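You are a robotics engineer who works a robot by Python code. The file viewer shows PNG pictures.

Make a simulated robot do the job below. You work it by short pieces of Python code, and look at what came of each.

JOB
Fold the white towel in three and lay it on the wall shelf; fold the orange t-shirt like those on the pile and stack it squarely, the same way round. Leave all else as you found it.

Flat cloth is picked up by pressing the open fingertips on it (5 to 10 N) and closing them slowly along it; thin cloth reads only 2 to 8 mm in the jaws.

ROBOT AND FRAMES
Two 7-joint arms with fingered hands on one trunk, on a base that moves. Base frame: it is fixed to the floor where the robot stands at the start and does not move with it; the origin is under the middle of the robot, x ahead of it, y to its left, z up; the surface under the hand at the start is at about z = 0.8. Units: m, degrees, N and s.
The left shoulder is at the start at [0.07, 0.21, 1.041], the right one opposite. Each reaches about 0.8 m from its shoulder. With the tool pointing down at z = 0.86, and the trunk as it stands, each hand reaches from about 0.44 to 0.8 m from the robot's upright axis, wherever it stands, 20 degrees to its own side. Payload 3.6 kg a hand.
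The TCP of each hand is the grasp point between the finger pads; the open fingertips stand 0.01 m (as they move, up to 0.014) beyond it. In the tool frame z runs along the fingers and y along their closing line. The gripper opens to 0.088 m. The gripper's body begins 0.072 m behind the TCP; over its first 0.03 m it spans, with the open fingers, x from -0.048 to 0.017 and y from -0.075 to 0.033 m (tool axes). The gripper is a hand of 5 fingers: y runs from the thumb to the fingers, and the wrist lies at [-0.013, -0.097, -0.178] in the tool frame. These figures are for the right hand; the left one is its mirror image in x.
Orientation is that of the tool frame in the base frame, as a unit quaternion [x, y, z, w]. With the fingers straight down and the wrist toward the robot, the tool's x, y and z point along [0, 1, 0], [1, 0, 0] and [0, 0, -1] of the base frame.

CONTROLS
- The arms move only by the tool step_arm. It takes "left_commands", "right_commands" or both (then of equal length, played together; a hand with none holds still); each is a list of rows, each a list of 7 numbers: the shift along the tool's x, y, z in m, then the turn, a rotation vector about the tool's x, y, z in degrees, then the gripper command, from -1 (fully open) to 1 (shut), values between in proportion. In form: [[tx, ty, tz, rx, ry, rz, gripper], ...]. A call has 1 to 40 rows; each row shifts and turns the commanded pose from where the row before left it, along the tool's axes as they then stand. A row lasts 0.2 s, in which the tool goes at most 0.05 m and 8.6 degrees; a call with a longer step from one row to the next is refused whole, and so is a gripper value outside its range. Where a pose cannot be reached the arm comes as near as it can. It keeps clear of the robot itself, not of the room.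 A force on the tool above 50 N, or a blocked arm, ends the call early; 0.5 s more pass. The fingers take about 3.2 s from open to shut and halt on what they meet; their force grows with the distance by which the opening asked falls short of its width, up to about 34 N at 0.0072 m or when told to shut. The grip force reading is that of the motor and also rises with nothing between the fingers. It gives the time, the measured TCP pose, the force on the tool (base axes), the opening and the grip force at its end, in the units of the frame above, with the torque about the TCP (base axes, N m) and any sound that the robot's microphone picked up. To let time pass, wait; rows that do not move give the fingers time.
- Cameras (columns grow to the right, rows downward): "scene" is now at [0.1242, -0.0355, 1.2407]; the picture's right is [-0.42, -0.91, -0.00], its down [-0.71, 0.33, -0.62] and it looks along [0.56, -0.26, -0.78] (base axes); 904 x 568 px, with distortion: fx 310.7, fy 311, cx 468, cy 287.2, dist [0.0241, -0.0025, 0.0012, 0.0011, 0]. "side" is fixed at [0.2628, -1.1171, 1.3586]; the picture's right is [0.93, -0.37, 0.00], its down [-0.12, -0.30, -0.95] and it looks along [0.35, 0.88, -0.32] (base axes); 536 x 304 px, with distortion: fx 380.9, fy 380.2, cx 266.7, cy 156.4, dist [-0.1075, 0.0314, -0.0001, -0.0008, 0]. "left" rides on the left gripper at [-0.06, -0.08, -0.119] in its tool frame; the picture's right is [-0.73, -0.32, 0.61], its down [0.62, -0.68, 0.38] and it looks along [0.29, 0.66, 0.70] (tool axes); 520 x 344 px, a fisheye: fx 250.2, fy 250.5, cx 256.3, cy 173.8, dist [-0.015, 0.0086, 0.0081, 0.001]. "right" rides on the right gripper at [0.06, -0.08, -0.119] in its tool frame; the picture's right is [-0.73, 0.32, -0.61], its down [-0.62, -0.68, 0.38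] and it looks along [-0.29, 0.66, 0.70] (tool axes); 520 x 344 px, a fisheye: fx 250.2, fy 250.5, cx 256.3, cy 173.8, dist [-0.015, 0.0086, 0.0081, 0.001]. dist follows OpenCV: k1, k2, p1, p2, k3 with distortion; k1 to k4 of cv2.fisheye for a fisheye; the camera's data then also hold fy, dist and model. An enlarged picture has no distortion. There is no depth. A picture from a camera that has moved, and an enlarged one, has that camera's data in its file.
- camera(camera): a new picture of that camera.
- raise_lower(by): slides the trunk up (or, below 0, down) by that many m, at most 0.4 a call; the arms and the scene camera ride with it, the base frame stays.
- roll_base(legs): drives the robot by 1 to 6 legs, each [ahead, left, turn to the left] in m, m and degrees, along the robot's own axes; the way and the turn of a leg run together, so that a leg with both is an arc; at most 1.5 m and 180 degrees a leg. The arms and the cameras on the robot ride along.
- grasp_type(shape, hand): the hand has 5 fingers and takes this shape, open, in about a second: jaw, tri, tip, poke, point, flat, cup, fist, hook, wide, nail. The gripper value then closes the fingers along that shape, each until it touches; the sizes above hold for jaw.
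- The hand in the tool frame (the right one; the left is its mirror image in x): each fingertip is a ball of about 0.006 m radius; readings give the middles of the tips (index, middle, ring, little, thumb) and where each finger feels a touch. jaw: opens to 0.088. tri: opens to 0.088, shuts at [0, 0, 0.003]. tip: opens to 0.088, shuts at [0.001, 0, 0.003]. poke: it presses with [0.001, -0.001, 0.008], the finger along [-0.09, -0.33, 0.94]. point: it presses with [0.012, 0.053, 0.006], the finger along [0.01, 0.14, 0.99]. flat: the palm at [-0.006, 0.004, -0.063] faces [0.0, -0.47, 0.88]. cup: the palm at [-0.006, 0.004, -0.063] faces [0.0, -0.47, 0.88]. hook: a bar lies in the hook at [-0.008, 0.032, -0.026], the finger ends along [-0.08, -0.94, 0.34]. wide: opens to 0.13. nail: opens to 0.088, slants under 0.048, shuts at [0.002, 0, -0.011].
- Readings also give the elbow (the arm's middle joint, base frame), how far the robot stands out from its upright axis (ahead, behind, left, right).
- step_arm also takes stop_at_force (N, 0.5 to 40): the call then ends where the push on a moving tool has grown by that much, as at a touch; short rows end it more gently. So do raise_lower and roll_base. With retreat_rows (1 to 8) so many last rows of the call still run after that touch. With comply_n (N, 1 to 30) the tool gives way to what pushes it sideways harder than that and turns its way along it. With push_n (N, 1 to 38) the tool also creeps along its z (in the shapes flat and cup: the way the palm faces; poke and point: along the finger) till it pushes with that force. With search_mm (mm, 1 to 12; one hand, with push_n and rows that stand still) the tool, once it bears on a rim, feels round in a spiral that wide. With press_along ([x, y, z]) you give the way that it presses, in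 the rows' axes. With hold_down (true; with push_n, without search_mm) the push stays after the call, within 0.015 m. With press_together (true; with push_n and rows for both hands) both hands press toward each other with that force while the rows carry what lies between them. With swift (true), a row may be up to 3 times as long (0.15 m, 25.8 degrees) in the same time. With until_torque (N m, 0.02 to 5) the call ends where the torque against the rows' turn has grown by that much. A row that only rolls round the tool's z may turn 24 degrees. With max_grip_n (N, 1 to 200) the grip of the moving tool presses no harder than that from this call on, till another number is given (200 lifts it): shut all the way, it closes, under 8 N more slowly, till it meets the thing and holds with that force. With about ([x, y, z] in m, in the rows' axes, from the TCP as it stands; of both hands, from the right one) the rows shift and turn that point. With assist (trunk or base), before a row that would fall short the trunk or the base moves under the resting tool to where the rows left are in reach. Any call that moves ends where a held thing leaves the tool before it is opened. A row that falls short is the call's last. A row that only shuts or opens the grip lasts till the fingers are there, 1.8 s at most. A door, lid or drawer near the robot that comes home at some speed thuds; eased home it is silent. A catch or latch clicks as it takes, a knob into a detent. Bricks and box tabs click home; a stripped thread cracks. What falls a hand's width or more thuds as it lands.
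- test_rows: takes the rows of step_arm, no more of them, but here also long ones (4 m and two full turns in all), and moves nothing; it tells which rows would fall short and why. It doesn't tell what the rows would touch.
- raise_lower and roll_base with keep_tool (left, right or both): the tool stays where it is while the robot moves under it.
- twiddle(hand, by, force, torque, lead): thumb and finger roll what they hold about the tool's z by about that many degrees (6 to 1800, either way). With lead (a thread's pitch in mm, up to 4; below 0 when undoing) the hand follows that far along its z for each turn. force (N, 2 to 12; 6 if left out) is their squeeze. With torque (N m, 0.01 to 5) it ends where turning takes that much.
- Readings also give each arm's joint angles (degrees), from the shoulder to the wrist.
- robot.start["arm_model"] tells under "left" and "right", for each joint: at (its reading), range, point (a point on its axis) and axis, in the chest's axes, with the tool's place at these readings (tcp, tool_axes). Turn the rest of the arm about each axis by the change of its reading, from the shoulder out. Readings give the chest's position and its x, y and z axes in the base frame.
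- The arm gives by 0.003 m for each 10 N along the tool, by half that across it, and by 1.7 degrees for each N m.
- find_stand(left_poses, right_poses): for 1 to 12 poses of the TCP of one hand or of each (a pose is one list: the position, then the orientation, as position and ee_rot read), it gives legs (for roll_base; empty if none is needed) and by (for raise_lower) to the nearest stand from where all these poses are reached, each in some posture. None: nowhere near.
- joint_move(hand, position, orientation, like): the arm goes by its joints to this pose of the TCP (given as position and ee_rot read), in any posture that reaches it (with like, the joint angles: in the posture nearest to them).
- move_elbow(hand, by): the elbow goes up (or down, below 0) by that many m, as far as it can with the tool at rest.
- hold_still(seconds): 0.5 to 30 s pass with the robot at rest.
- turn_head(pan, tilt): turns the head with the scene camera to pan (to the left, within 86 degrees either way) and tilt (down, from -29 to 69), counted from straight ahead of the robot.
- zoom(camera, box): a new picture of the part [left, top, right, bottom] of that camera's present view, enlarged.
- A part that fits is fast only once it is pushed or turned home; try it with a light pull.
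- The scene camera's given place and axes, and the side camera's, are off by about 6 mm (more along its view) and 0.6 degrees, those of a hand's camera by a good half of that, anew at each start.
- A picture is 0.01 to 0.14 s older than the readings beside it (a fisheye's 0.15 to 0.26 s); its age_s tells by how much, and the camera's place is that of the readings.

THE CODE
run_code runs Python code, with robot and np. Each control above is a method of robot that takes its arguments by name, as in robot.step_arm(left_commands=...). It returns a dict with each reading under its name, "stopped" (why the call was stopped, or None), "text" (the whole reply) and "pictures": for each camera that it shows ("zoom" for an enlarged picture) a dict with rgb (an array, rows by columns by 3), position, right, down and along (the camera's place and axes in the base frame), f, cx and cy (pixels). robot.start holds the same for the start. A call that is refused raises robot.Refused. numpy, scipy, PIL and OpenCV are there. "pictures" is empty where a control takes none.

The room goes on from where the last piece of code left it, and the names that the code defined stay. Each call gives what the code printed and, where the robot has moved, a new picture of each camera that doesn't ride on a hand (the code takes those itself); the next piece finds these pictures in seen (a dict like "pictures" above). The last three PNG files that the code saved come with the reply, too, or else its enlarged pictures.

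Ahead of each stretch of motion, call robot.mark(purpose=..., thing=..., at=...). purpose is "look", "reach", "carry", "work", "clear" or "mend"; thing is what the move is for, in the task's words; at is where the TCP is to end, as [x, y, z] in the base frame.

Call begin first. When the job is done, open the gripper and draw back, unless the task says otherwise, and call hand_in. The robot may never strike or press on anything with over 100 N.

Request:
begin()

```text
The code runs in /workdir/runs/start0.
clock: 0.0
left_position: [0.4674, -0.0341, 0.9629]
left_ee_rot: [0.706, 0.708, 0.001, -0.001]
left_contact_force: [0.0, 0.0, 0.0]
left_torque: [0.0, 0.0, 0.0]
left_gripper_width: 0.0876
left_grip_force: 0.0
left_shape: jaw
left_fingertips: [[-0.0052, 0.0491, 0.0026], [0.0083, 0.0497, 0.0037], [0.0235, 0.0495, 0.0001], [0.0365, 0.0479, -0.0162], [0.0, -0.0504, 0.0002]]
left_joint angles: [132.6, 12.0, -114.1, 110.2, 87.1, -66.6, 97.7]
left_elbow: [0.303, 0.248, 1.239]
right_position: [0.405, -0.3565, 0.9449]
right_ee_rot: [0.707, 0.707, -0.001, -0.001]
right_contact_force: [0.0, 0.0, 0.0]
right_torque: [0.0, 0.0, 0.0]
right_gripper_width: 0.0876
right_grip_force: 0.1
right_shape: jaw
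right_fingertips: [[0.005, 0.0494, 0.0025], [-0.009, 0.0504, 0.0033], [-0.0232, 0.0508, -0.0002], [-0.036, 0.0485, -0.0162], [0.0002, -0.0503, 0.0013]]
right_joint angles: [35.5, 105.8, -24.4, 132.2, -95.5, 60.3, -139.6]
right_elbow: [0.05, -0.509, 1.115]
trunk travel left (down, up): [-0.577, 0.363]
robot x, y, heading: [-0.0033, 0.0003, -0.0]
stands out: [0.53, 0.27, 0.31, 0.58]
chest position: [0.0021, -0.0015, 1.0406]
chest axes: [[1.0, 0.0, -0.002], [0.0, 1.0, 0.0015], [0.002, -0.0015, 1.0]]
head pan, tilt: [-25.1, 51.5]
at 0 s; pictures: scene, side
```

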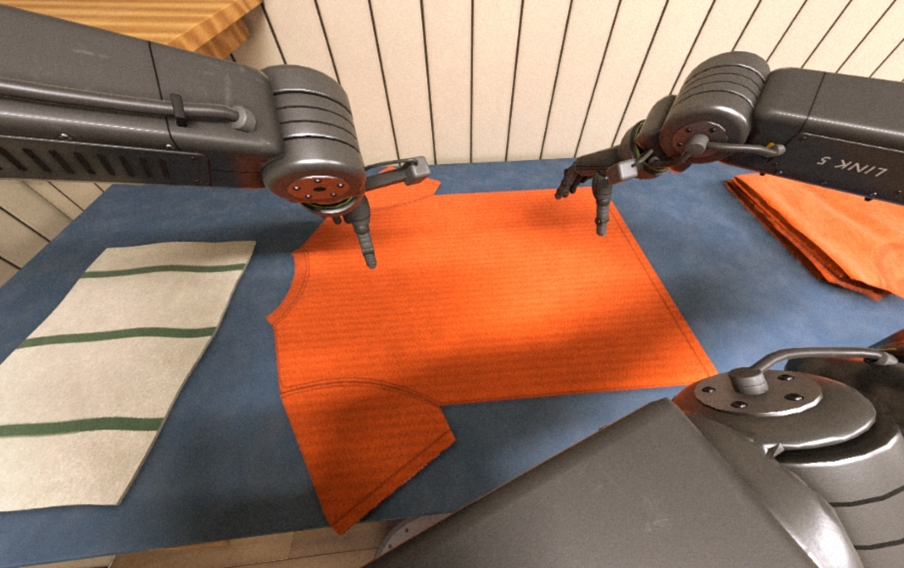

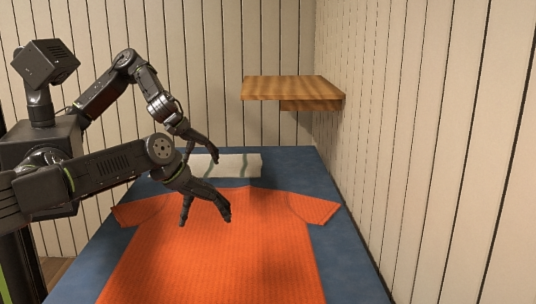

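```python
import json, os
print(robot.start.keys())
for k,v in robot.start['pictures'].items():
    print(k, {kk:(vv if kk!='rgb' else vv.shape) for kk,vv in v.items()})
print(robot.start['arm_model'])
print(os.listdir('.'))
print([m for m in dir(robot) if not m.startswith('_')])
```

```text
dict_keys(['stopped', 'text', 'clock', 'left_position', 'left_ee_rot', 'left_contact_force', 'left_torque', 'left_gripper_width', 'left_grip_force', 'left_shape', 'left_fingertips', 'left_joint angles', 'left_elbow', 'right_position', 'right_ee_rot', 'right_contact_force', 'right_torque', 'right_gripper_width', 'right_grip_force', 'right_shape', 'right_fingertips', 'right_joint angles', 'right_elbow', 'trunk travel left (down, up)', 'robot x, y, heading', 'stands out', 'chest position', 'chest axes', 'head pan, tilt', 'pictures', 'arm_model'])
scene {'position': array([ 0.1242, -0.0355,  1.2407]), 'right': array([-4.249e-01, -9.053e-01, -5.000e-04]), 'down': array([-0.7092,  0.3332, -0.6213]), 'along': array([ 0.5626, -0.2636, -0.7836]), 'f': 310.7, 'cx': 468.0, 'cy': 287.2, 'fy': 311.0, 'dist': array([ 0.0241, -0.0025,  0.0012,  0.0011,  0.    ]), 'model': 'radial', 'age_s': 0.039, 'rgb': (568, 904, 3)}
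right {'position': array([ 0.3262, -0.2961,  1.0642]), 'right': array([ 0.3236, -0.7259,  0.6069]), 'down': array([-0.6816, -0.6237, -0.3826]), 'along': array([ 0.6562, -0.2899, -0.6966]), 'f': 250.2, 'cx': 256.3, 'cy': 173.8, 'fy': 250.5, 'dist': array([-0.015 ,  0.0086,  0.0081,  0.001 ]), 'model': 'fisheye', 'age_s': 0.222, 'rgb': (344, 520, 3)}
left {'position': array([ 0.3868, -0.0944,  1.0818]), 'right': array([-0.3224, -0.7256, -0.6079]), 'down': array([-0.6816,  0.6235, -0.3828]), 'along': array([ 0.6569,  0.2909, -0.6957]), 'f': 250.2, 'cx': 256.3, 'cy': 173.8, 'fy': 250.5, 'dist': array([-0.015 ,  0.0086,  0.0081,  0.001 ]), 'model': 'fisheye', 'age_s': 0.225, 'rgb': (344, 520, 3)}
side {'position': array([ 0.2628, -1.1171,  1.3586]), 'right': array([ 0.9275, -0.3739,  0.    ]), 'down': array([-0.1213, -0.3009, -0.9459]), 'along': array([ 0.3537,  0.8773, -0.3244]), 'f': 380.9, 'cx': 266.7, 'cy': 156.4, 'fy': 380.2, 'dist': array([-1.075e-01,  3.140e-02, -1.000e-04, -8.000e-04,  0.000e+00]), 'model': 'radial', 'age_s': 0.091, 'rgb': (304, 536, 3)}
{'left': {'at': [132.62, 11.97, -114.12, 110.18, 87.13, -66.64, 97.71], 'range': [[-66.0, 170.0], [-23.0, 147.0], [-147.0, 147.0], [2.0, 144.0], [-164.0, 164.0], [-81.0, 81.0], [-172.0, 172.0]], 'point': [[0.0679, 0.1439, 0.0001], [0.0679, 0.2118, 0.0], [0.1341, 0.231, 0.061], [0.3005, 0.2497, 0.1986], [0.3376, 0.1617, 0.1787], [0.3659, -0.0186, 0.1017], [0.3992, -0.0186, 0.0579]], 'axis': [[0.0, -1.0, 0.0015], [-0.6786, 0.0011, 0.7345], [-0.7186, -0.2083, -0.6635], [0.5571, 0.3988, -0.7285], [-0.1429, 0.9101, 0.3889], [-0.7891, 0.1324, -0.5998], [-0.6051, 0.0004, 0.7962]], 'slides': [False, False, False, False, False, False, False], 'tcp': [0.4636, -0.0313, -0.0757], 'tool_axes': [[-0.0012, 1.0, -0.0014], [1.0, 0.0012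, 0.0041], [0.0041, -0.0014, -1.0]]}, 'right': {'at': [35.5, 105.75, -24.44, 132.23, -95.52, 60.32, -139.59], 'range': [[-66.0, 170.0], [-23.0, 147.0], [-147.0, 147.0], [2.0, 144.0], [-164.0, 164.0], [-81.0, 81.0], [-172.0, 172.0]], 'point': [[0.0679, -0.1408, 0.0005], [0.0679, -0.2087, 0.0006], [0.0534, -0.2973, 0.021], [0.0477, -0.5072, 0.0747], [0.1403, -0.4776, 0.0839], [0.3039, -0.3659, 0.0847], [0.3371, -0.366, 0.0408]], 'axis': [[0.0, -1.0, 0.0015], [-0.8129, -0.0009, -0.5823], [-0.1581, -0.9621, 0.2221], [-0.174, 0.2486, 0.9529], [0.826, 0.5637, 0.0038], [-0.517, 0.7602, -0.3935], [0.6042, -0.0016, -0.7969]], 'slides': [False, False, False, False, False, False, False], 'tcp': [0.4013, -0.3537, -0.0929], 'tool_axes': [[-0.0005, 1.0, -0.0025], [1.0, 0.0005, 0.0029], [0.0029, -0.0025, -1.0]]}}
['now.json', '.link', '.new', '.mark', '.shown', 'printed.txt', 'pics']
['Refused', 'start']
at 0 s; pictures: none, as the robot has not moved
```

```python
import cv2
from PIL import Image
from scipy.spatial.transform import Rotation as R
def Kof(c): return np.array([[c['f'],0,c['cx']],[0,c.get('fy',c['f']),c['cy']],[0,0,1.]])
def Rc(c): return np.array([c['right'],c['down'],c['along']],float).T
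def ray(c,uv):
    uv=np.array(uv,float).reshape(-1,1,2)
    K=Kof(c); m=c.get('model')
    if m=='fisheye': n=cv2.fisheye.undistortPoints(uv,K,np.array(c['dist'],float))
    elif c.get('dist') is not None: n=cv2.undistortPointsIter(uv,K,np.array(c['dist'],float),None,None,(3,50,1e-9))
    else: n=cv2.undistortPoints(uv,K,None)
    n=n.reshape(-1,2)
    d=np.c_[n,np.ones(len(n))]@Rc(c).T
    return d/np.linalg.norm(d,axis=1,keepdims=True)
def onz(c,uv,z=0.8):
    d=ray(c,uv); p=np.array(c['position'])
    return p+d*((z-p[2])/d[:,2])[:,None]
def proj(c,P):
    P=np.array(P,float).reshape(-1,3)
    q=(P-np.array(c['position']))@Rc(c)
    K=Kof(c)
    if c.get('model')=='fisheye':
        r=np.hypot(q[:,0],q[:,1]); th=np.arctan2(r,q[:,2]); k=c['dist']
        td=th*(1+k[0]*th**2+k[1]*th**4+k[2]*th**6+k[3]*th**8)
        s=td/np.maximum(r,1e-9)
        return np.c_[K[0,0]*q[:,0]*s+K[0,2],K[1,1]*q[:,1]*s+K[1,2]]
    d=np.array(c['dist'],float) if c.get('dist') is not None else np.zeros(5)
    x=q[:,0]/q[:,2]; y=q[:,1]/q[:,2]; r2=x*x+y*y
    f=1+d[0]*r2+d[1]*r2*r2+d[4]*r2**3
    xd=x*f+2*d[2]*x*y+d[3]*(r2+2*x*x); yd=y*f+d[2]*(r2+2*y*y)+2*d[3]*x*y
    out=np.c_[K[0,0]*xd+K[0,2],K[1,1]*yd+K[1,2]]
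    out[q[:,2]<=0.01]=-1e4
    return out
def tri(cs,uvs):
    A=np.zeros((3,3));b=np.zeros(3)
    for c,uv in zip(cs,uvs):
        d=ray(c,uv)[0];M=np.eye(3)-np.outer(d,d);A+=M;b+=M@np.array(c['position'])
    P=np.linalg.solve(A,b)
    return P,[np.linalg.norm(np.cross(P-c['position'],ray(c,uv)[0])) for c,uv in zip(cs,uvs)]
def save(a,name,scale=1):
    im=Image.fromarray(np.asarray(a).astype(np.uint8))
    if scale!=1: im=im.resize((int(im.width*scale),int(im.height*scale)),Image.LANCZOS)
    im.save(name)
def ortho(c,xr,yr,z=0.8,res=0.001,grid=0.05,name=None):
    # image: up=+x, left=+y
    xs=np.arange(xr[1],xr[0],-res); ys=np.arange(yr[1],yr[0],-res)
    X,Y=np.meshgrid(xs,ys,indexing='ij')
    uv=proj(c,np.c_[X.ravel(),Y.ravel(),np.full(X.size,z)]).reshape(X.shape+(2,)).astype(np.float32)
    im=cv2.remap(np.ascontiguousarray(c['rgb']),uv[...,0],uv[...,1],cv2.INTER_CUBIC)
    raw=im.copy()
    if grid:
        ov=im.copy()
        for x in np.arange(np.ceil(xr[0]/grid)*grid,xr[1],grid):
            r=int(round((xr[1]-x)/res)); cv2.line(ov,(0,r),(im.shape[1],r),(255,255,255),1)
        for y in np.arange(np.ceil(yr[0]/grid)*grid,yr[1],grid):
            r=int(round((yr[1]-y)/res)); cv2.line(ov,(r,0),(r,im.shape[0]),(255,255,255),1)
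        im=cv2.addWeighted(im,0.75,ov,0.25,0)
        for x in np.arange(np.ceil(xr[0]/grid)*grid,xr[1],grid):
            r=int(round((xr[1]-x)/res)); cv2.putText(im,'%.2f'%x,(2,r-2),0,0.4,(255,255,0),1)
        for y in np.arange(np.ceil(yr[0]/grid)*grid,yr[1],grid):
            r=int(round((yr[1]-y)/res)); cv2.putText(im,'%.2f'%y,(r+1,12),0,0.35,(255,255,0),1)
    if name: save(im,name)
    return raw
S0=robot.start['pictures']
save(S0['left']['rgb'],'l.png',2); save(S0['right']['rgb'],'r.png',2)
ortho(S0['scene'],(0.1,1.05),(-1.0,0.7),res=0.00125,name='o.png');
```

```text
at 0 s; pictures: l.png, r.png, o.png
```

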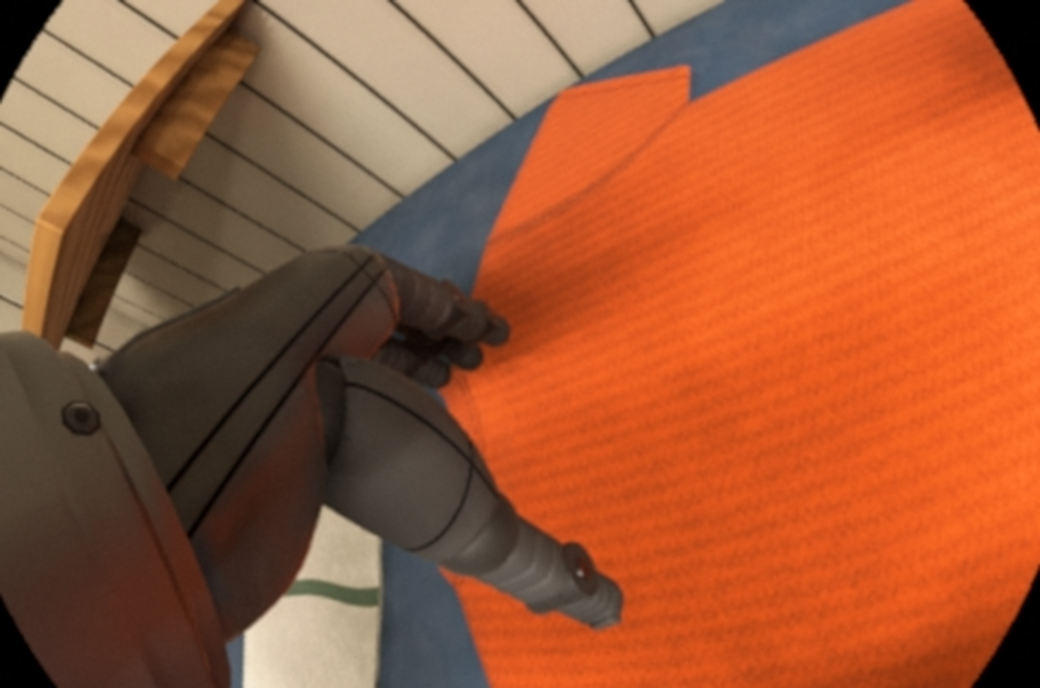

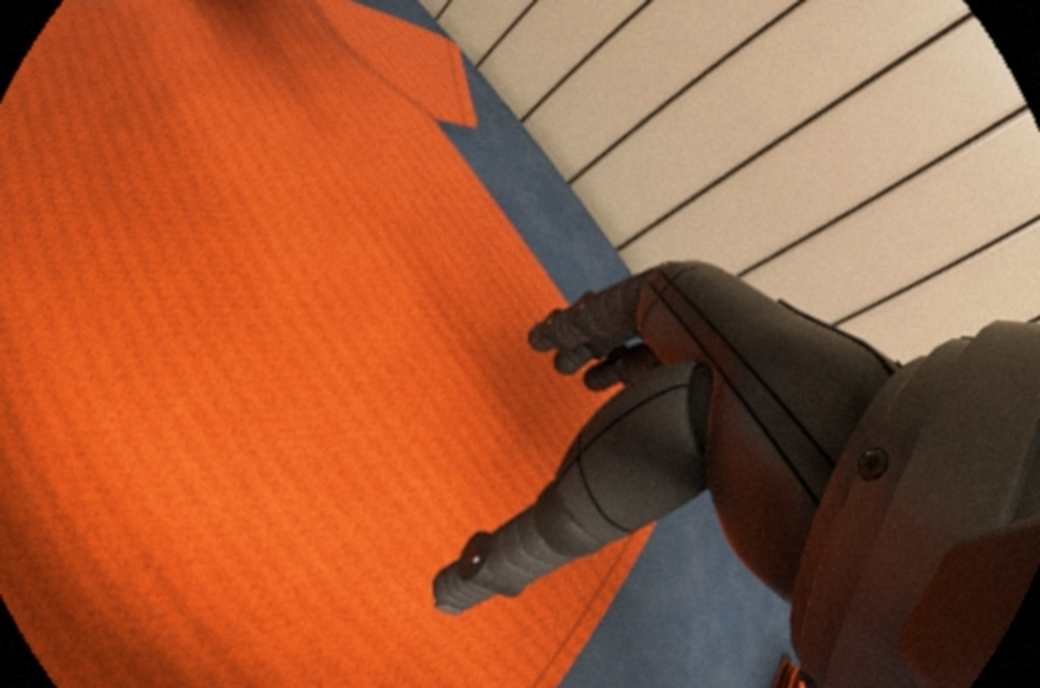

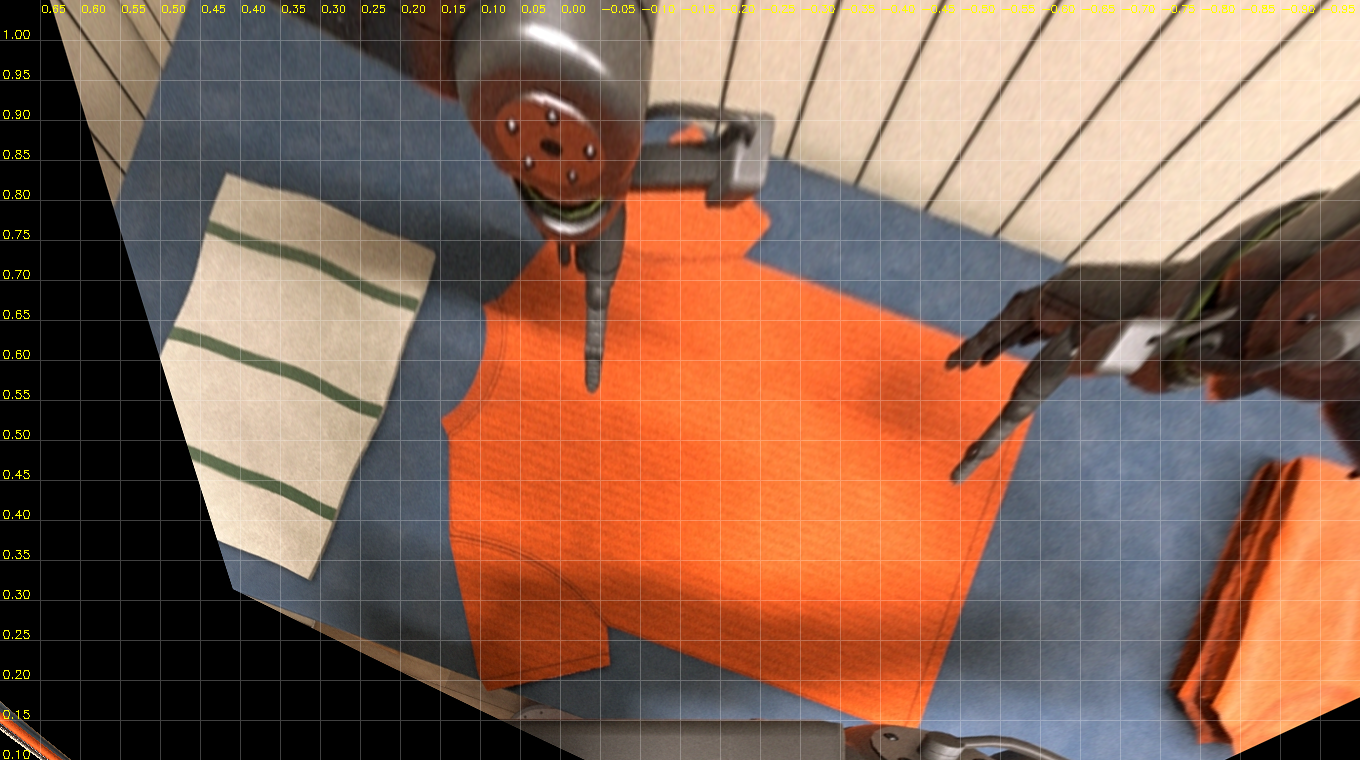

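```python
robot.mark(purpose="look", thing="the pile of folded t-shirts", at=[0.405,-0.3565,0.945])
r=robot.turn_head(pan=-68,tilt=38)
print(r['text'])
cP=robot.camera(camera='scene')['pictures']['scene']
ortho(cP,(-0.1,0.8),(-1.4,-0.4),res=0.001,name='o.png');
```

```text
clock: 1.5
left_position: [0.4672, -0.0338, 0.9625]
left_ee_rot: [0.706, 0.708, 0.0, -0.001]
left_contact_force: [0.0, -0.2, -0.2]
left_torque: [0.02, 0.0, 0.0]
left_gripper_width: 0.0876
left_grip_force: 0.0
left_shape: jaw
left_fingertips: [[-0.0052, 0.0491, 0.0026], [0.0083, 0.0497, 0.0037], [0.0235, 0.0495, 0.0001], [0.0365, 0.0479, -0.0162], [0.0, -0.0504, 0.0002]]
left_joint angles: [132.6, 12.0, -114.1, 110.2, 87.1, -66.7, 97.7]
left_elbow: [0.303, 0.248, 1.239]
right_position: [0.4049, -0.3566, 0.9451]
right_ee_rot: [0.707, 0.707, 0.0, -0.001]
right_contact_force: [0.4, -0.3, 0.2]
right_torque: [0.04, 0.07, 0.03]
right_gripper_width: 0.0876
right_grip_force: 0.0
right_shape: jaw
right_fingertips: [[0.005, 0.0494, 0.0025], [-0.009, 0.0504, 0.0033], [-0.0232, 0.0508, -0.0002], [-0.036, 0.0485, -0.0162], [0.0002, -0.0503, 0.0013]]
right_joint angles: [35.5, 105.8, -24.4, 132.2, -95.4, 60.4, -139.7]
right_elbow: [0.05, -0.509, 1.115]
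trunk travel left (down, up): [-0.577, 0.363]
robot x, y, heading: [-0.0033, 0.0003, -0.0]
stands out: [0.53, 0.27, 0.31, 0.58]
chest position: [0.002, -0.0016, 1.0406]
chest axes: [[1.0, 0.0, -0.0019], [0.0, 1.0, 0.0015], [0.0019, -0.0015, 1.0]]
head pan, tilt: [-67.9, 38.1]
at 2 s; pictures: scene, side, o.png
```

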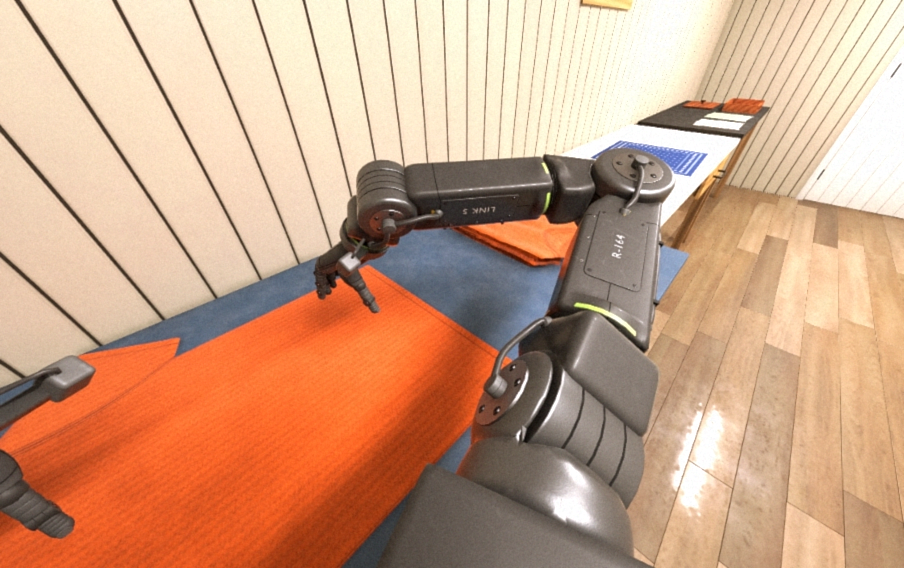

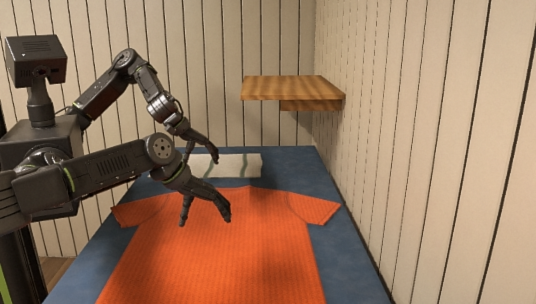

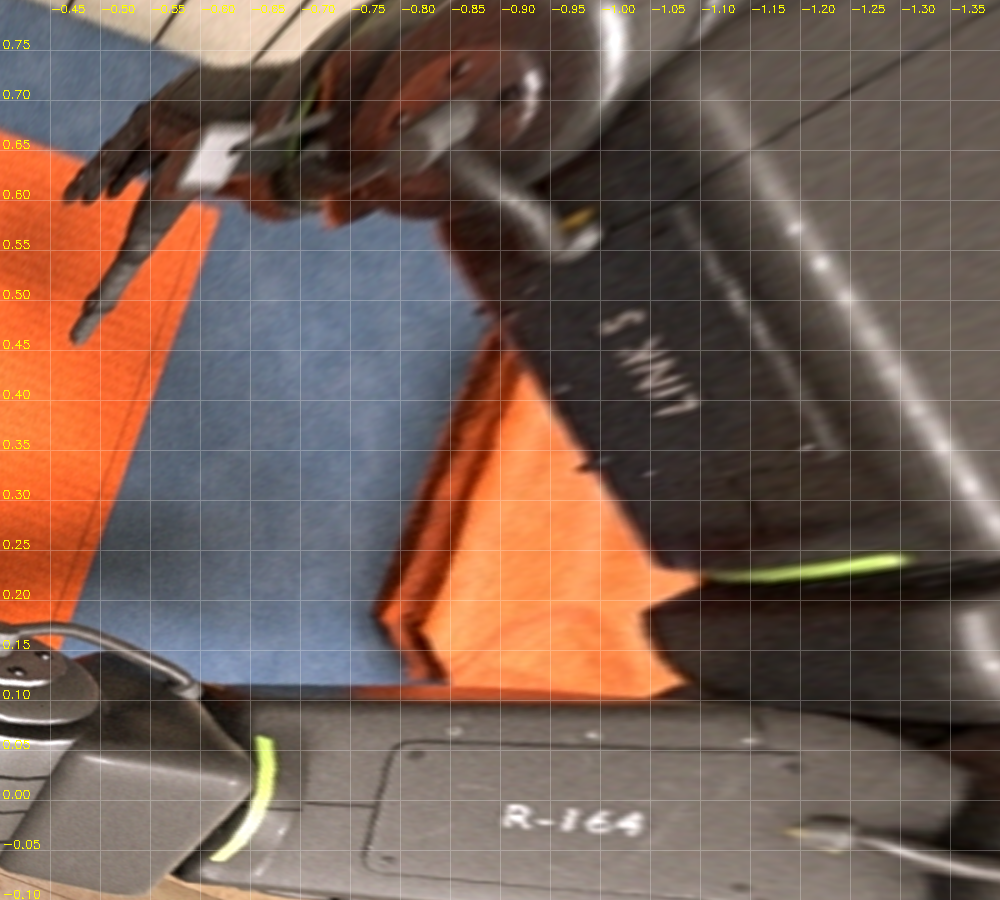

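```python
robot.mark(purpose="look", thing="the white towel and the wall shelf", at=[0.467,-0.034,0.963])
r=robot.turn_head(pan=30,tilt=35)
cT=robot.camera(camera='scene')['pictures']['scene']
ortho(cT,(0.1,1.2),(-0.1,1.1),res=0.00125,name='o.png');
z=robot.zoom(camera='side',box=[160,60,380,200])['pictures']['zoom']
save(z['rgb'],'z.png'); zS=z
print({k:v for k,v in z.items() if k!='rgb'}, z['rgb'].shape)
print(onz(S0['side'],[[50,257],[70,257]],0))
```

```text
{'position': array([ 0.2628, -1.1171,  1.3586]), 'right': array([ 0.9275, -0.3739,  0.    ]), 'down': array([-0.1213, -0.3009, -0.9459]), 'along': array([ 0.3537,  0.8773, -0.3244]), 'f': 819.2, 'cx': 260.4, 'cy': 211.1, 'age_s': 0.05} (306, 536, 3)
[[-0.26812137  1.24196836  0.        ]
 [-0.14468445  1.19877712  0.        ]]
at 4 s; pictures: scene, side, o.png, z.png
```

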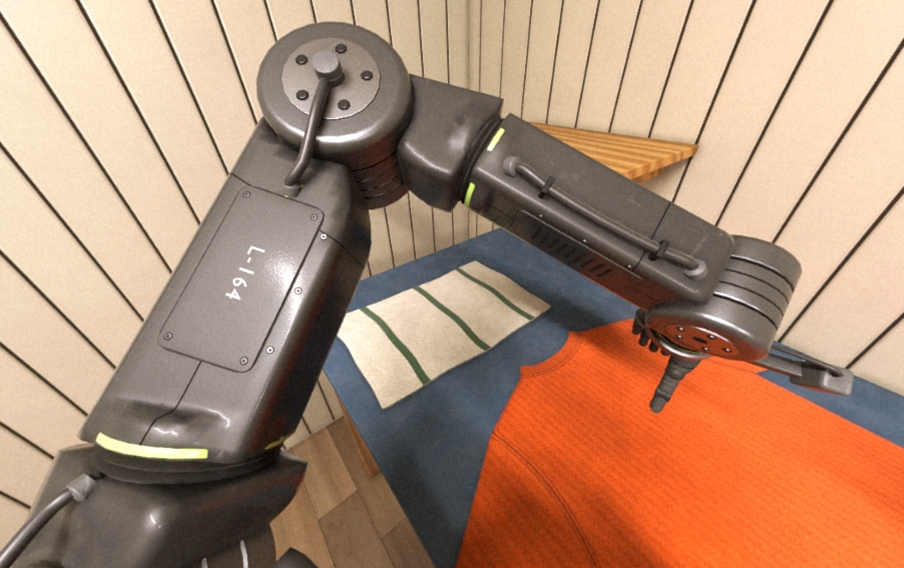

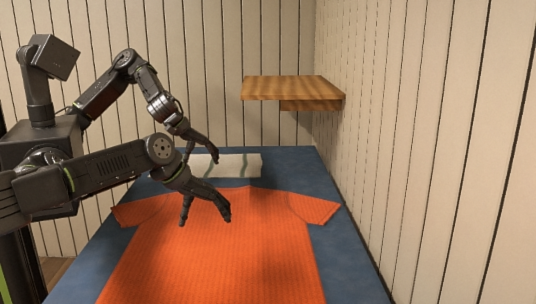

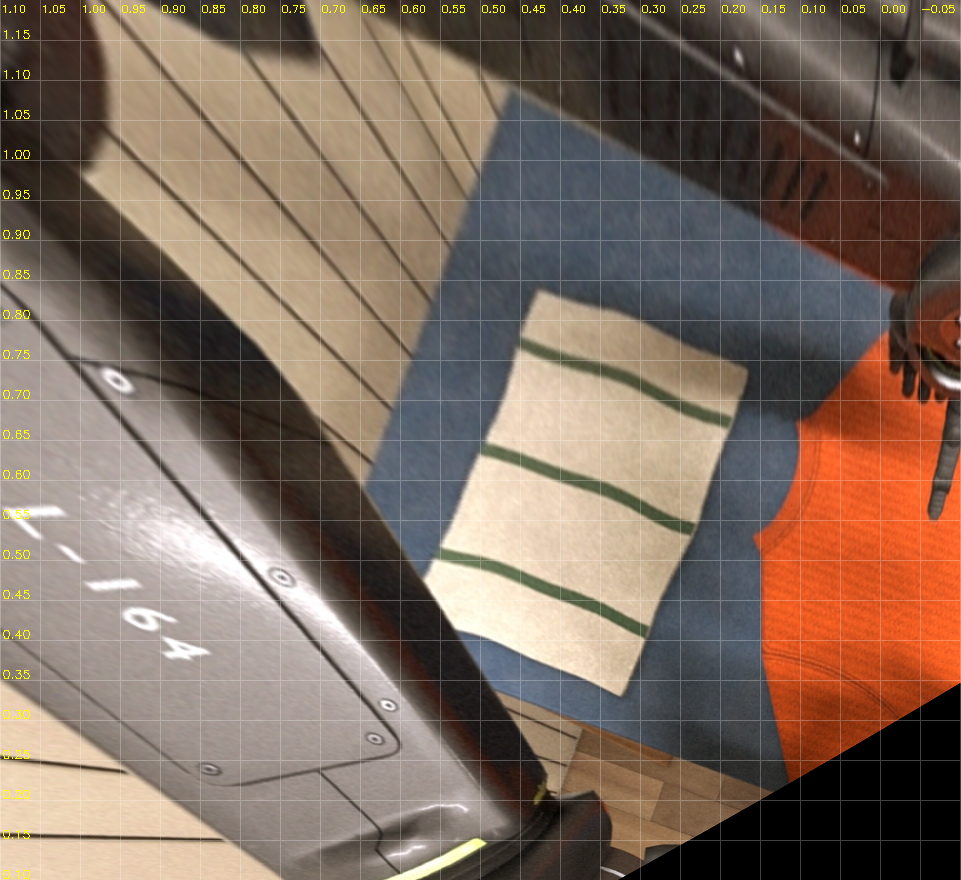

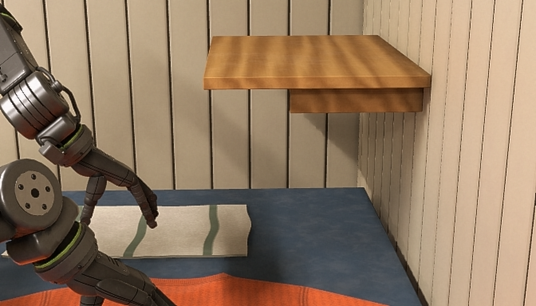

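```python
def crop(c,box,name,s=4):
    l,t,r_,b=box
    im=cv2.resize(np.ascontiguousarray(c['rgb'][t:b,l:r_]),None,fx=s,fy=s,interpolation=cv2.INTER_CUBIC)
    step=20 if s<6 else 10
    for x in range((l//step+1)*step,r_,step):
        X=int((x-l+0.5)*s); cv2.line(im,(X,0),(X,8),(255,255,0),1); cv2.putText(im,str(x),(X-12,20),0,0.4,(0,0,255),1)
    for y in range((t//step+1)*step,b,step):
        Y=int((y-t+0.5)*s); cv2.line(im,(0,Y),(8,Y),(255,255,0),1); cv2.putText(im,str(y),(10,Y+4),0,0.4,(0,0,255),1)
    save(im,name)
sc=S0['scene']; sd=S0['side']
print('near sleeve a',tri([sc,sd],[(340,534),(111,208)]))
print('near sleeve b',tri([sc,sd],[(456,439),(123,228)]))
print('far sleeve b',tri([sc,sd,S0['left'],S0['right']],[(440,183),(323,225),(345,33),(238,63)]))
print('far sleeve b',tri([S0['left'],S0['right']],[(345,33),(238,63)]))
print('towel far right',tri([sc,zS],[(256,241),(247,256)]))
print('towel far left',tri([sc,zS],[(106,247),(247,205)]))
print('towel far left',tri([cT,zS],[(476,261),(247,205)]))
print('shelf wall right top',tri([cT,zS],[(699,145),(431,74)]))
print('shelf front right top',tri([S0['left'],zS],[(21,110),(204,78)]))
crop(S0['left'],(0,0,200,200),'a.png',5)
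crop(cT,(440,100,740,300),'b.png',4)
crop(sc,(0,0,300,200),'c.png',4)
```

```text
near sleeve a (array([0.19512588, 0.0916068 , 0.80172716]), [np.float64(0.007616043192642509), np.float64(0.0076160431926425055)])
near sleeve b (array([ 0.22707118, -0.06173261,  0.80226727]), [np.float64(0.00763928693680861), np.float64(0.00763928693680858)])
far sleeve b (array([ 0.78011675, -0.2652319 ,  0.79961686]), [np.float64(0.007919932751566315), np.float64(0.008864699347028363), np.float64(0.0028396384943616556), np.float64(0.0023093881815387423)])
far sleeve b (array([ 0.77709282, -0.2663108 ,  0.80099094]), [np.float64(0.0019501431473813375), np.float64(0.0019501431473810812)])
towel far right (array([0.74817219, 0.16017647, 0.79779589]), [np.float64(0.0072980945014863305), np.float64(0.007298094501486175)])
towel far left (array([0.85180844, 0.42718813, 0.79862569]), [np.float64(0.007108243550282857), np.float64(0.007108243550282984)])
towel far left (array([0.85253966, 0.43062202, 0.7973765 ]), [np.float64(0.007405765292085761), np.float64(0.007405765292085732)])
shelf wall right top (array([ 0.99542514, -0.01804775,  1.13561525]), [np.float64(0.008176479839783155), np.float64(0.008176479839782584)])
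shelf front right top (array([0.662795  , 0.11969332, 1.1406359 ]), [np.float64(0.004217388490875409), np.float64(0.004217388490875313)])
at 4 s; pictures: a.png, b.png, c.png
```

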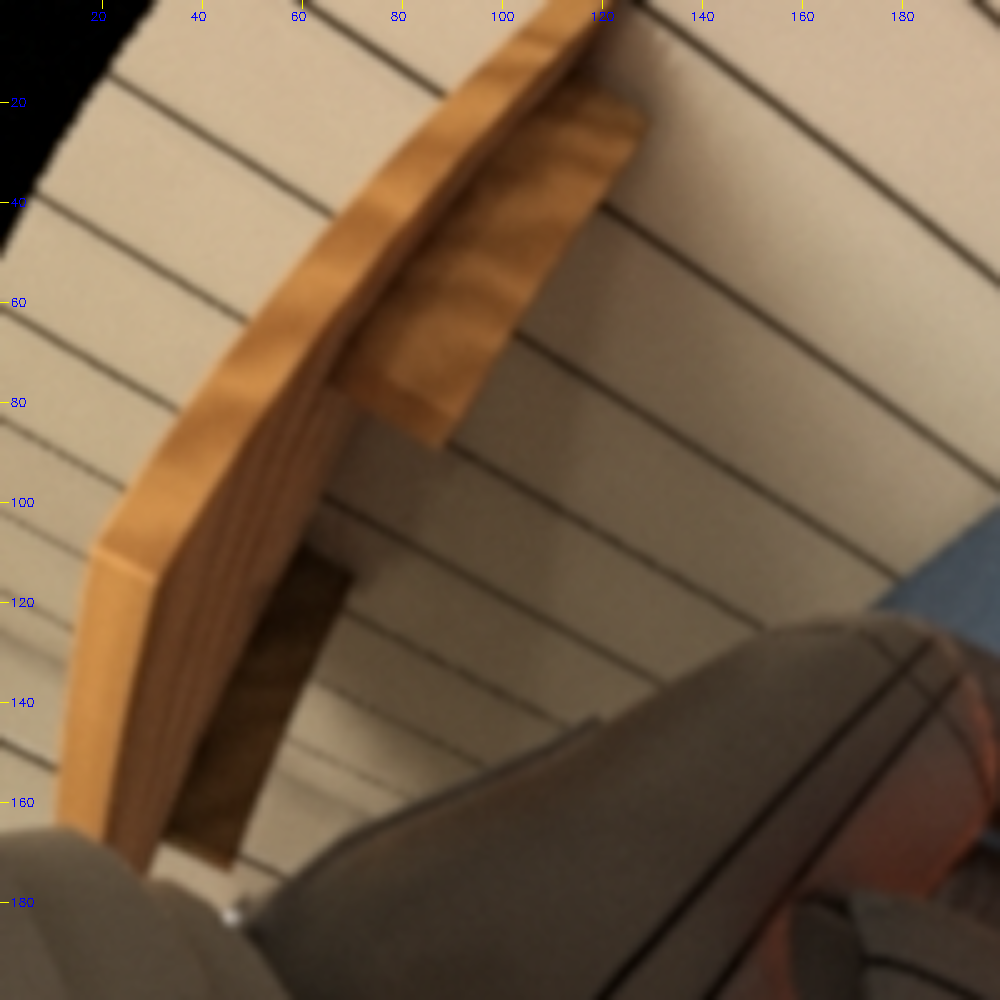

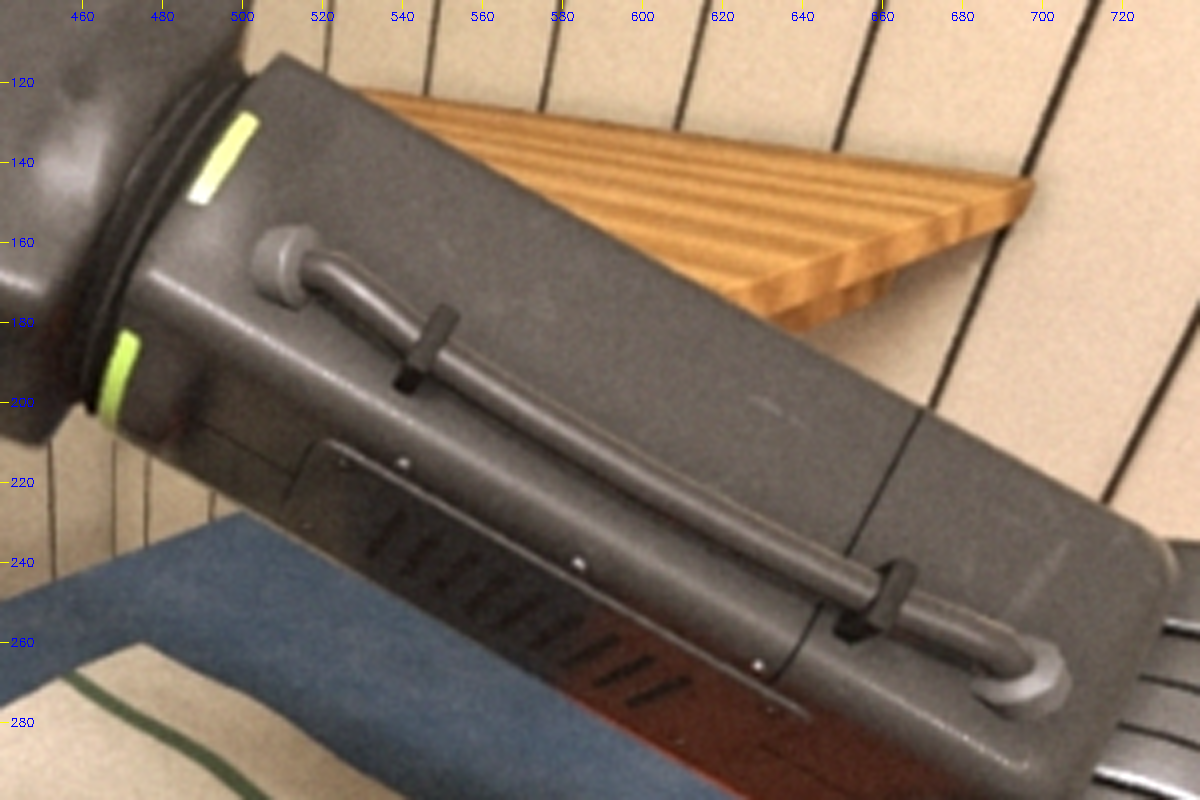

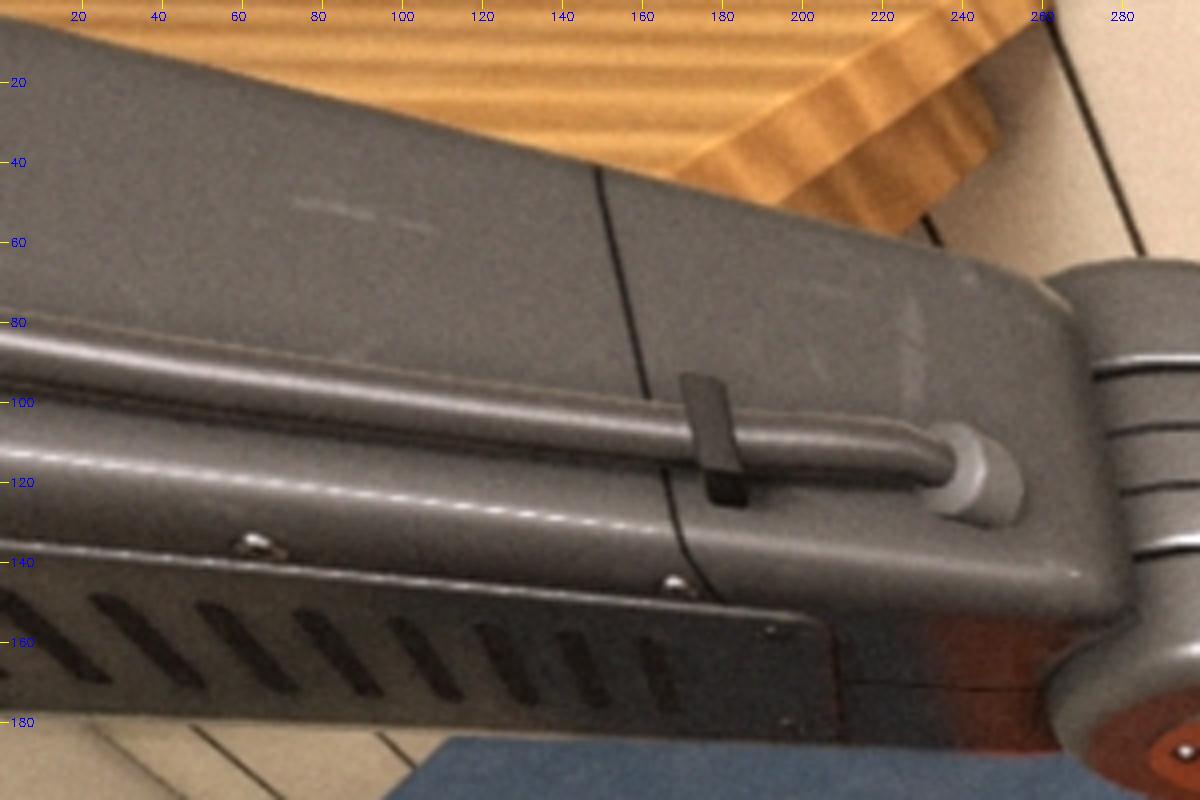

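```python
from scipy.optimize import least_squares
# table frame from wall/table edges
e1=onz(sc,[(440,164),(575,158)]); print(e1)
e2=onz(sc,[(130,550),(320,527)]); print(e2)
e3=onz(cT,[(325,375),(432,565)]); print(e3)
e4=onz(cP,[(5,372),(300,262)]); print(e4)
for e in (e1,e2,e3,e4):
    d=e[0]-e[1]; print(np.degrees(np.arctan2(d[1],d[0]))-90)
A=np.radians(-20.3)
U=np.array([np.cos(A),np.sin(A),0]);V=np.array([-np.sin(A),np.cos(A),0]);Z=np.array([0,0,1.])
TB=np.array([U,V,Z]).T
def B(p): return np.array(p,float)@TB.T
def T(p): return np.array(p,float)@TB
np.set_printoptions(precision=4,suppress=True,linewidth=150)
for e in (e1,e2,e3,e4): print(T(e))
print('shelf',T(onz(zS,[(204,78),(431,74),(378,35),(213,36)],1.139)))
print('wall left',T(onz(sd,[[50,257],[70,257]],0)), T(onz(cT,[(310,440),(340,418)],0)))
def orthoT(c,ur,vr,z=0.8,res=0.001,grid=0.05,name=None,pts=None):
    xs=np.arange(ur[1],ur[0],-res); ys=np.arange(vr[1],vr[0],-res)
    X,Y=np.meshgrid(xs,ys,indexing='ij')
    uv=proj(c,B(np.c_[X.ravel(),Y.ravel(),np.full(X.size,z)])).reshape(X.shape+(2,)).astype(np.float32)
    im=cv2.remap(np.ascontiguousarray(c['rgb']),uv[...,0],uv[...,1],cv2.INTER_CUBIC)
    raw=im.copy()
    if grid:
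        ov=im.copy()
        gx=np.arange(np.ceil(ur[0]/grid-1e-6)*grid,ur[1],grid); gy=np.arange(np.ceil(vr[0]/grid-1e-6)*grid,vr[1],grid)
        for x in gx:
            r=int(round((ur[1]-x)/res)); cv2.line(ov,(0,r),(im.shape[1],r),(255,255,255),1)
        for y in gy:
            r=int(round((vr[1]-y)/res)); cv2.line(ov,(r,0),(r,im.shape[0]),(255,255,255),1)
        im=cv2.addWeighted(im,0.7,ov,0.3,0)
        for x in gx:
            r=int(round((ur[1]-x)/res)); cv2.putText(im,'%.2f'%x,(2,r-2),0,0.4,(255,255,0),1)
        for y in gy:
            r=int(round((vr[1]-y)/res)); cv2.putText(im,'%.2f'%y,(r+1,12),0,0.35,(255,255,0),1)
    if pts is not None:
        for p in pts: cv2.circle(im,(int((vr[1]-p[1])/res),int((ur[1]-p[0])/res)),4,(0,255,0),1)
    if name: save(im,name)
    return raw
orthoT(sc,(0.1,0.95),(-0.9,0.85),res=0.00125,name='o.png');
orthoT(cT,(0.1,0.95),(0.2,0.9),res=0.001,name='o2.png');
```

```text
[[ 0.84603292 -0.29253381  0.8       ]
 [ 0.71807347 -0.6297116   0.8       ]]
[[0.27199557 0.29318159 0.8       ]
 [0.20345279 0.10960837 0.8       ]]
[[0.33027844 0.46529018 0.8       ]
 [0.21024224 0.13781008 0.8       ]]
[[ 0.9622747  -0.10762947  0.8       ]
 [ 0.7607504  -0.56118891  0.8       ]]
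-20.781825441802198
-20.474682206355766
-20.130158911262157
-23.95640497534876
[[ 0.895   0.0192  0.8   ]
 [ 0.8919 -0.3415  0.8   ]]
[[0.1534 0.3693 0.8   ]
 [0.1528 0.1734 0.8   ]]
[[0.1483 0.551  0.8   ]
 [0.1494 0.2022 0.8   ]]
[[ 0.9398  0.2329  0.8   ]
 [ 0.9082 -0.2624  0.8   ]]
shelf [[0.5827 0.3301 1.139 ]
 [0.9475 0.3574 1.139 ]
 [0.9476 0.8775 1.139 ]
 [0.5829 0.8699 1.139 ]]
wall left [[-0.6824  1.0718  0.    ]
 [-0.5516  1.0741  0.    ]] [[0.0525 1.0496 0.    ]
 [0.1843 1.0665 0.    ]]
at 4 s; pictures: o.png, o2.png
```

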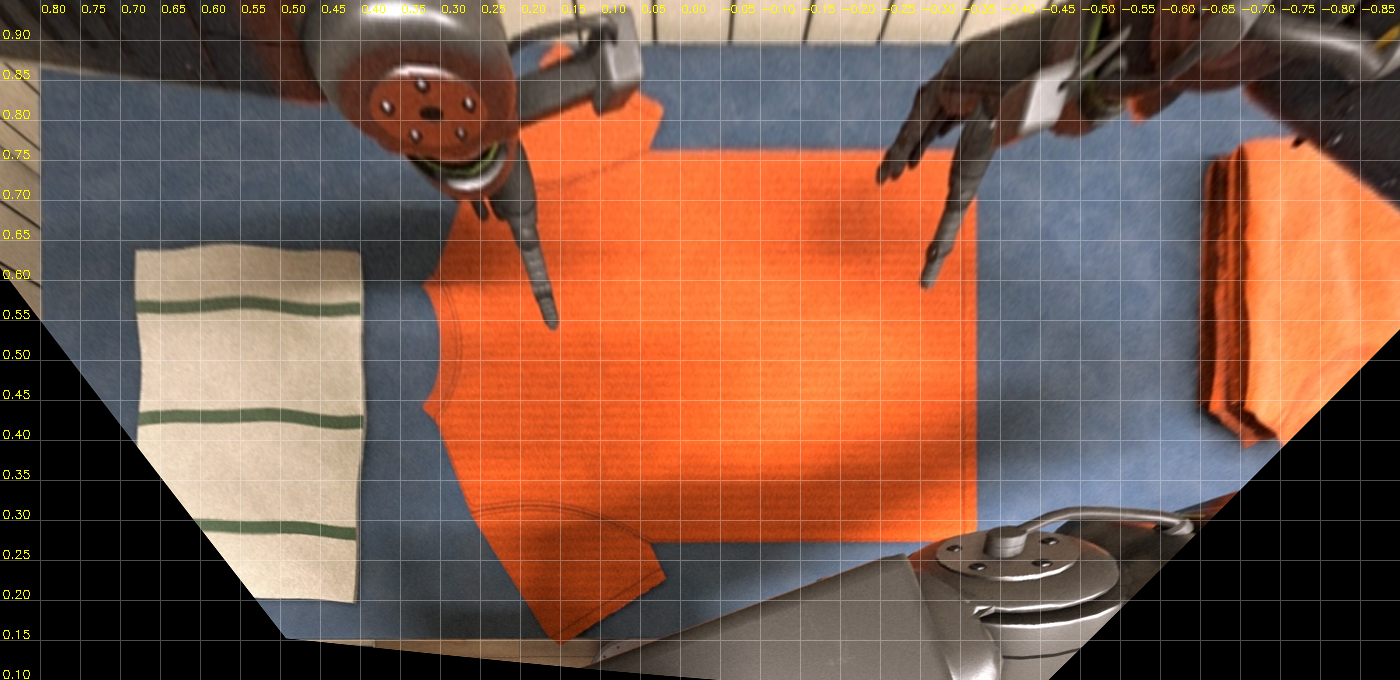

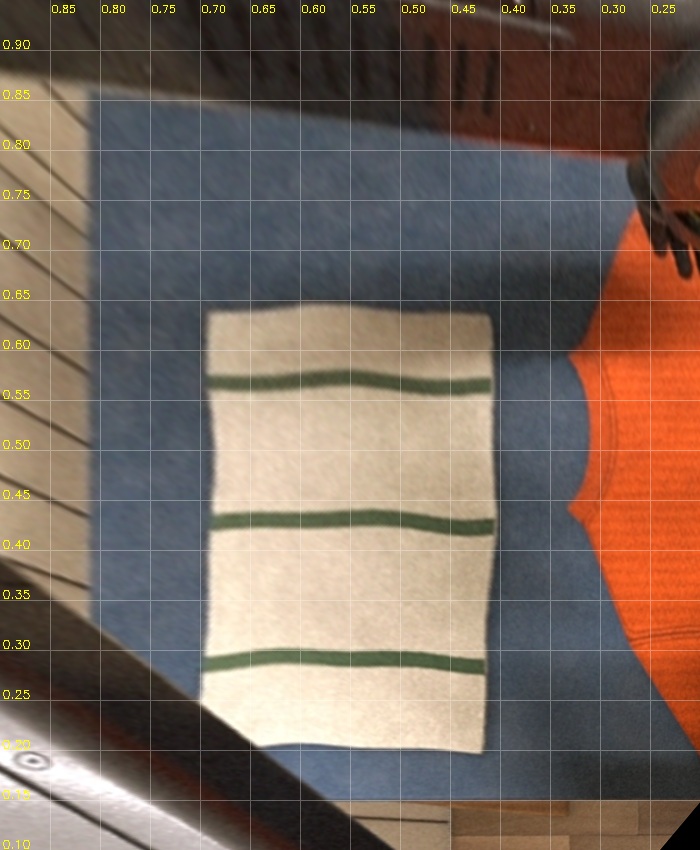

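```python
AM=robot.start['arm_model']
def _rot(ax,a):
    K=np.array([[0,-ax[2],ax[1]],[ax[2],0,-ax[0]],[-ax[1],ax[0],0]])
    return np.eye(3)+np.sin(a)*K+(1-np.cos(a))*K@K
MD={}
for h in AM:
    m=AM[h]; ax=np.array(m['axis']); ax/=np.linalg.norm(ax,axis=1,keepdims=True)
    MD[h]=dict(at=np.array(m['at']),pt=np.array(m['point']),ax=ax,tcp=np.array(m['tcp']),Rt=R.from_matrix(np.array(m['tool_axes']).T).as_matrix(),rng=np.array(m['range']))
def fk(h,q):
    m=MD[h]; Rm=np.eye(3); t=np.zeros(3); pts=[];axs=[]
    for i in range(7):
        pts.append(Rm@m['pt'][i]+t); axs.append(Rm@m['ax'][i])
        Ri=_rot(m['ax'][i],np.radians(q[i]-m['at'][i]))
        t=t+Rm@(m['pt'][i]-Ri@m['pt'][i]); Rm=Rm@Ri
    return Rm@m['tcp']+t, Rm@m['Rt'], np.array(pts), np.array(axs)
def ik(h,p,Rt,q0,it=60,margin=2,center=0.0):
    m=MD[h]; q=np.array(q0,float); lo=m['rng'][:,0]+margin; hi=m['rng'][:,1]-margin
    for k in range(it):
        P,Rr,pts,axs=fk(h,q)
        e=np.r_[p-P,0.3*R.from_matrix(Rt@Rr.T).as_rotvec()]
        if np.linalg.norm(e)<2e-4 and (center==0 or k>25): break
        J=np.r_[np.cross(axs,P-pts).T,0.3*axs.T]
        free=np.ones(7)
        for _ in range(3):
            Jf=J*free
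            Ji=Jf.T@np.linalg.inv(Jf@Jf.T+1e-4*np.eye(6))
            dq=Ji@e
            if center and k<=22:
                x=(q-(lo+hi)/2)/((hi-lo)/2)
                dq+=(np.eye(7)-Ji@Jf)@(-center*x**5*free)
            dq=np.degrees(dq)
            bad=((q<=lo+1e-6)&(dq<0))|((q>=hi-1e-6)&(dq>0))
            if not (bad&(free>0)).any(): break
            free[bad]=0
        s=max(1,np.abs(dq).max()/15); q=np.clip(q+dq/s,lo,hi)
    P,Rr,pts,axs=fk(h,q)
    return q,np.linalg.norm(p-P),np.degrees(R.from_matrix(Rt@Rr.T).magnitude())
R0=np.array([[0,1,0],[1,0,0],[0,0,-1.]]).T
def ori(yaw=0,pitch=0,roll=0):
    # in a frame with x ahead: pitch>0 makes the fingers point ahead (along the tool's y); roll about the tool's y; yaw about the vertical
    return R.from_euler('z',yaw,degrees=True).as_matrix()@R.from_euler('y',-pitch,degrees=True).as_matrix()@R.from_euler('x',roll,degrees=True).as_matrix()@R0
for h in ('left','right'):
    P,Rr,pts,axs=fk(h,robot.start[h+'_joint angles']); print(h,P,pts)
# reach map for right hand, in chest frame
rng=np.random.default_rng(0)
def best(h,p,Rt,n=6,q0=None):
    out=[]
    for k in range(n):
        qq=(MD[h]['at'] if q0 is None else np.array(q0))+(rng.normal(0,25,7) if k else 0)
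        qq=np.clip(qq,MD[h]['rng'][:,0]+3,MD[h]['rng'][:,1]-3)
        q,e,a=ik(h,np.array(p),Rt,qq,center=0.5)
        if e<0.002 and a<1:
            mg=np.minimum(q-MD[h]['rng'][:,0],MD[h]['rng'][:,1]-q).min()
            out.append((mg,q))
            if mg>12: break
    return max(out,key=lambda x:x[0]) if out else (None,None)
import time; t0=time.time()
for dz in (-0.24,-0.34,-0.44):
  for pitch in (-30,0,40):
    row=[]
    for x in (0.25,0.35,0.45,0.55,0.65,0.75,0.85):
        mg,q=best('right',[x,-0.12,dz],ori(0,pitch),n=3)
        row.append('  --' if mg is None else '%4.0f'%mg)
    print(dz,pitch,row)
print(time.time()-t0)
```

```text
left [ 0.4636 -0.0314 -0.0757] [[ 0.0679  0.1439  0.0001]
 [ 0.0679  0.2118 -0.    ]
 [ 0.1341  0.231   0.061 ]
 [ 0.3005  0.2499  0.1985]
 [ 0.3376  0.1618  0.1786]
 [ 0.3659 -0.0185  0.1017]
 [ 0.3992 -0.0186  0.0579]]
right [ 0.4014 -0.354  -0.0925] [[ 0.0679 -0.1408  0.0005]
 [ 0.0679 -0.2087  0.0006]
 [ 0.0534 -0.2973  0.0211]
 [ 0.0475 -0.5071  0.0749]
 [ 0.1402 -0.4776  0.0842]
 [ 0.3039 -0.366   0.085 ]
 [ 0.3371 -0.3662  0.0412]]
-0.24 -30 ['  --', '  13', '  13', '  12', '   5', '  --', '  --']
-0.24 0 ['  --', '  --', '  10', '  18', '  26', '  22', '  --']
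-0.24 40 ['  --', '  --', '  --', '  --', '  --', '  --', '  --']
-0.34 -30 ['  --', '  14', '  17', '  17', '  --', '  --', '  --']
-0.34 0 ['  --', '   2', '  10', '  21', '  33', '  --', '  --']
-0.34 40 ['  --', '  --', '  --', '  --', '  --', '  --', '  --']
-0.44 -30 ['   9', '  17', '  22', '  23', '  --', '  --', '  --']
-0.44 0 ['  --', '  --', '   2', '  10', '  29', '  --', '  --']
-0.44 40 ['  --', '  --', '  --', '  --', '  --', '  --', '  --']
2.4143269062042236
at 4 s; pictures: none, as the robot has not moved
```

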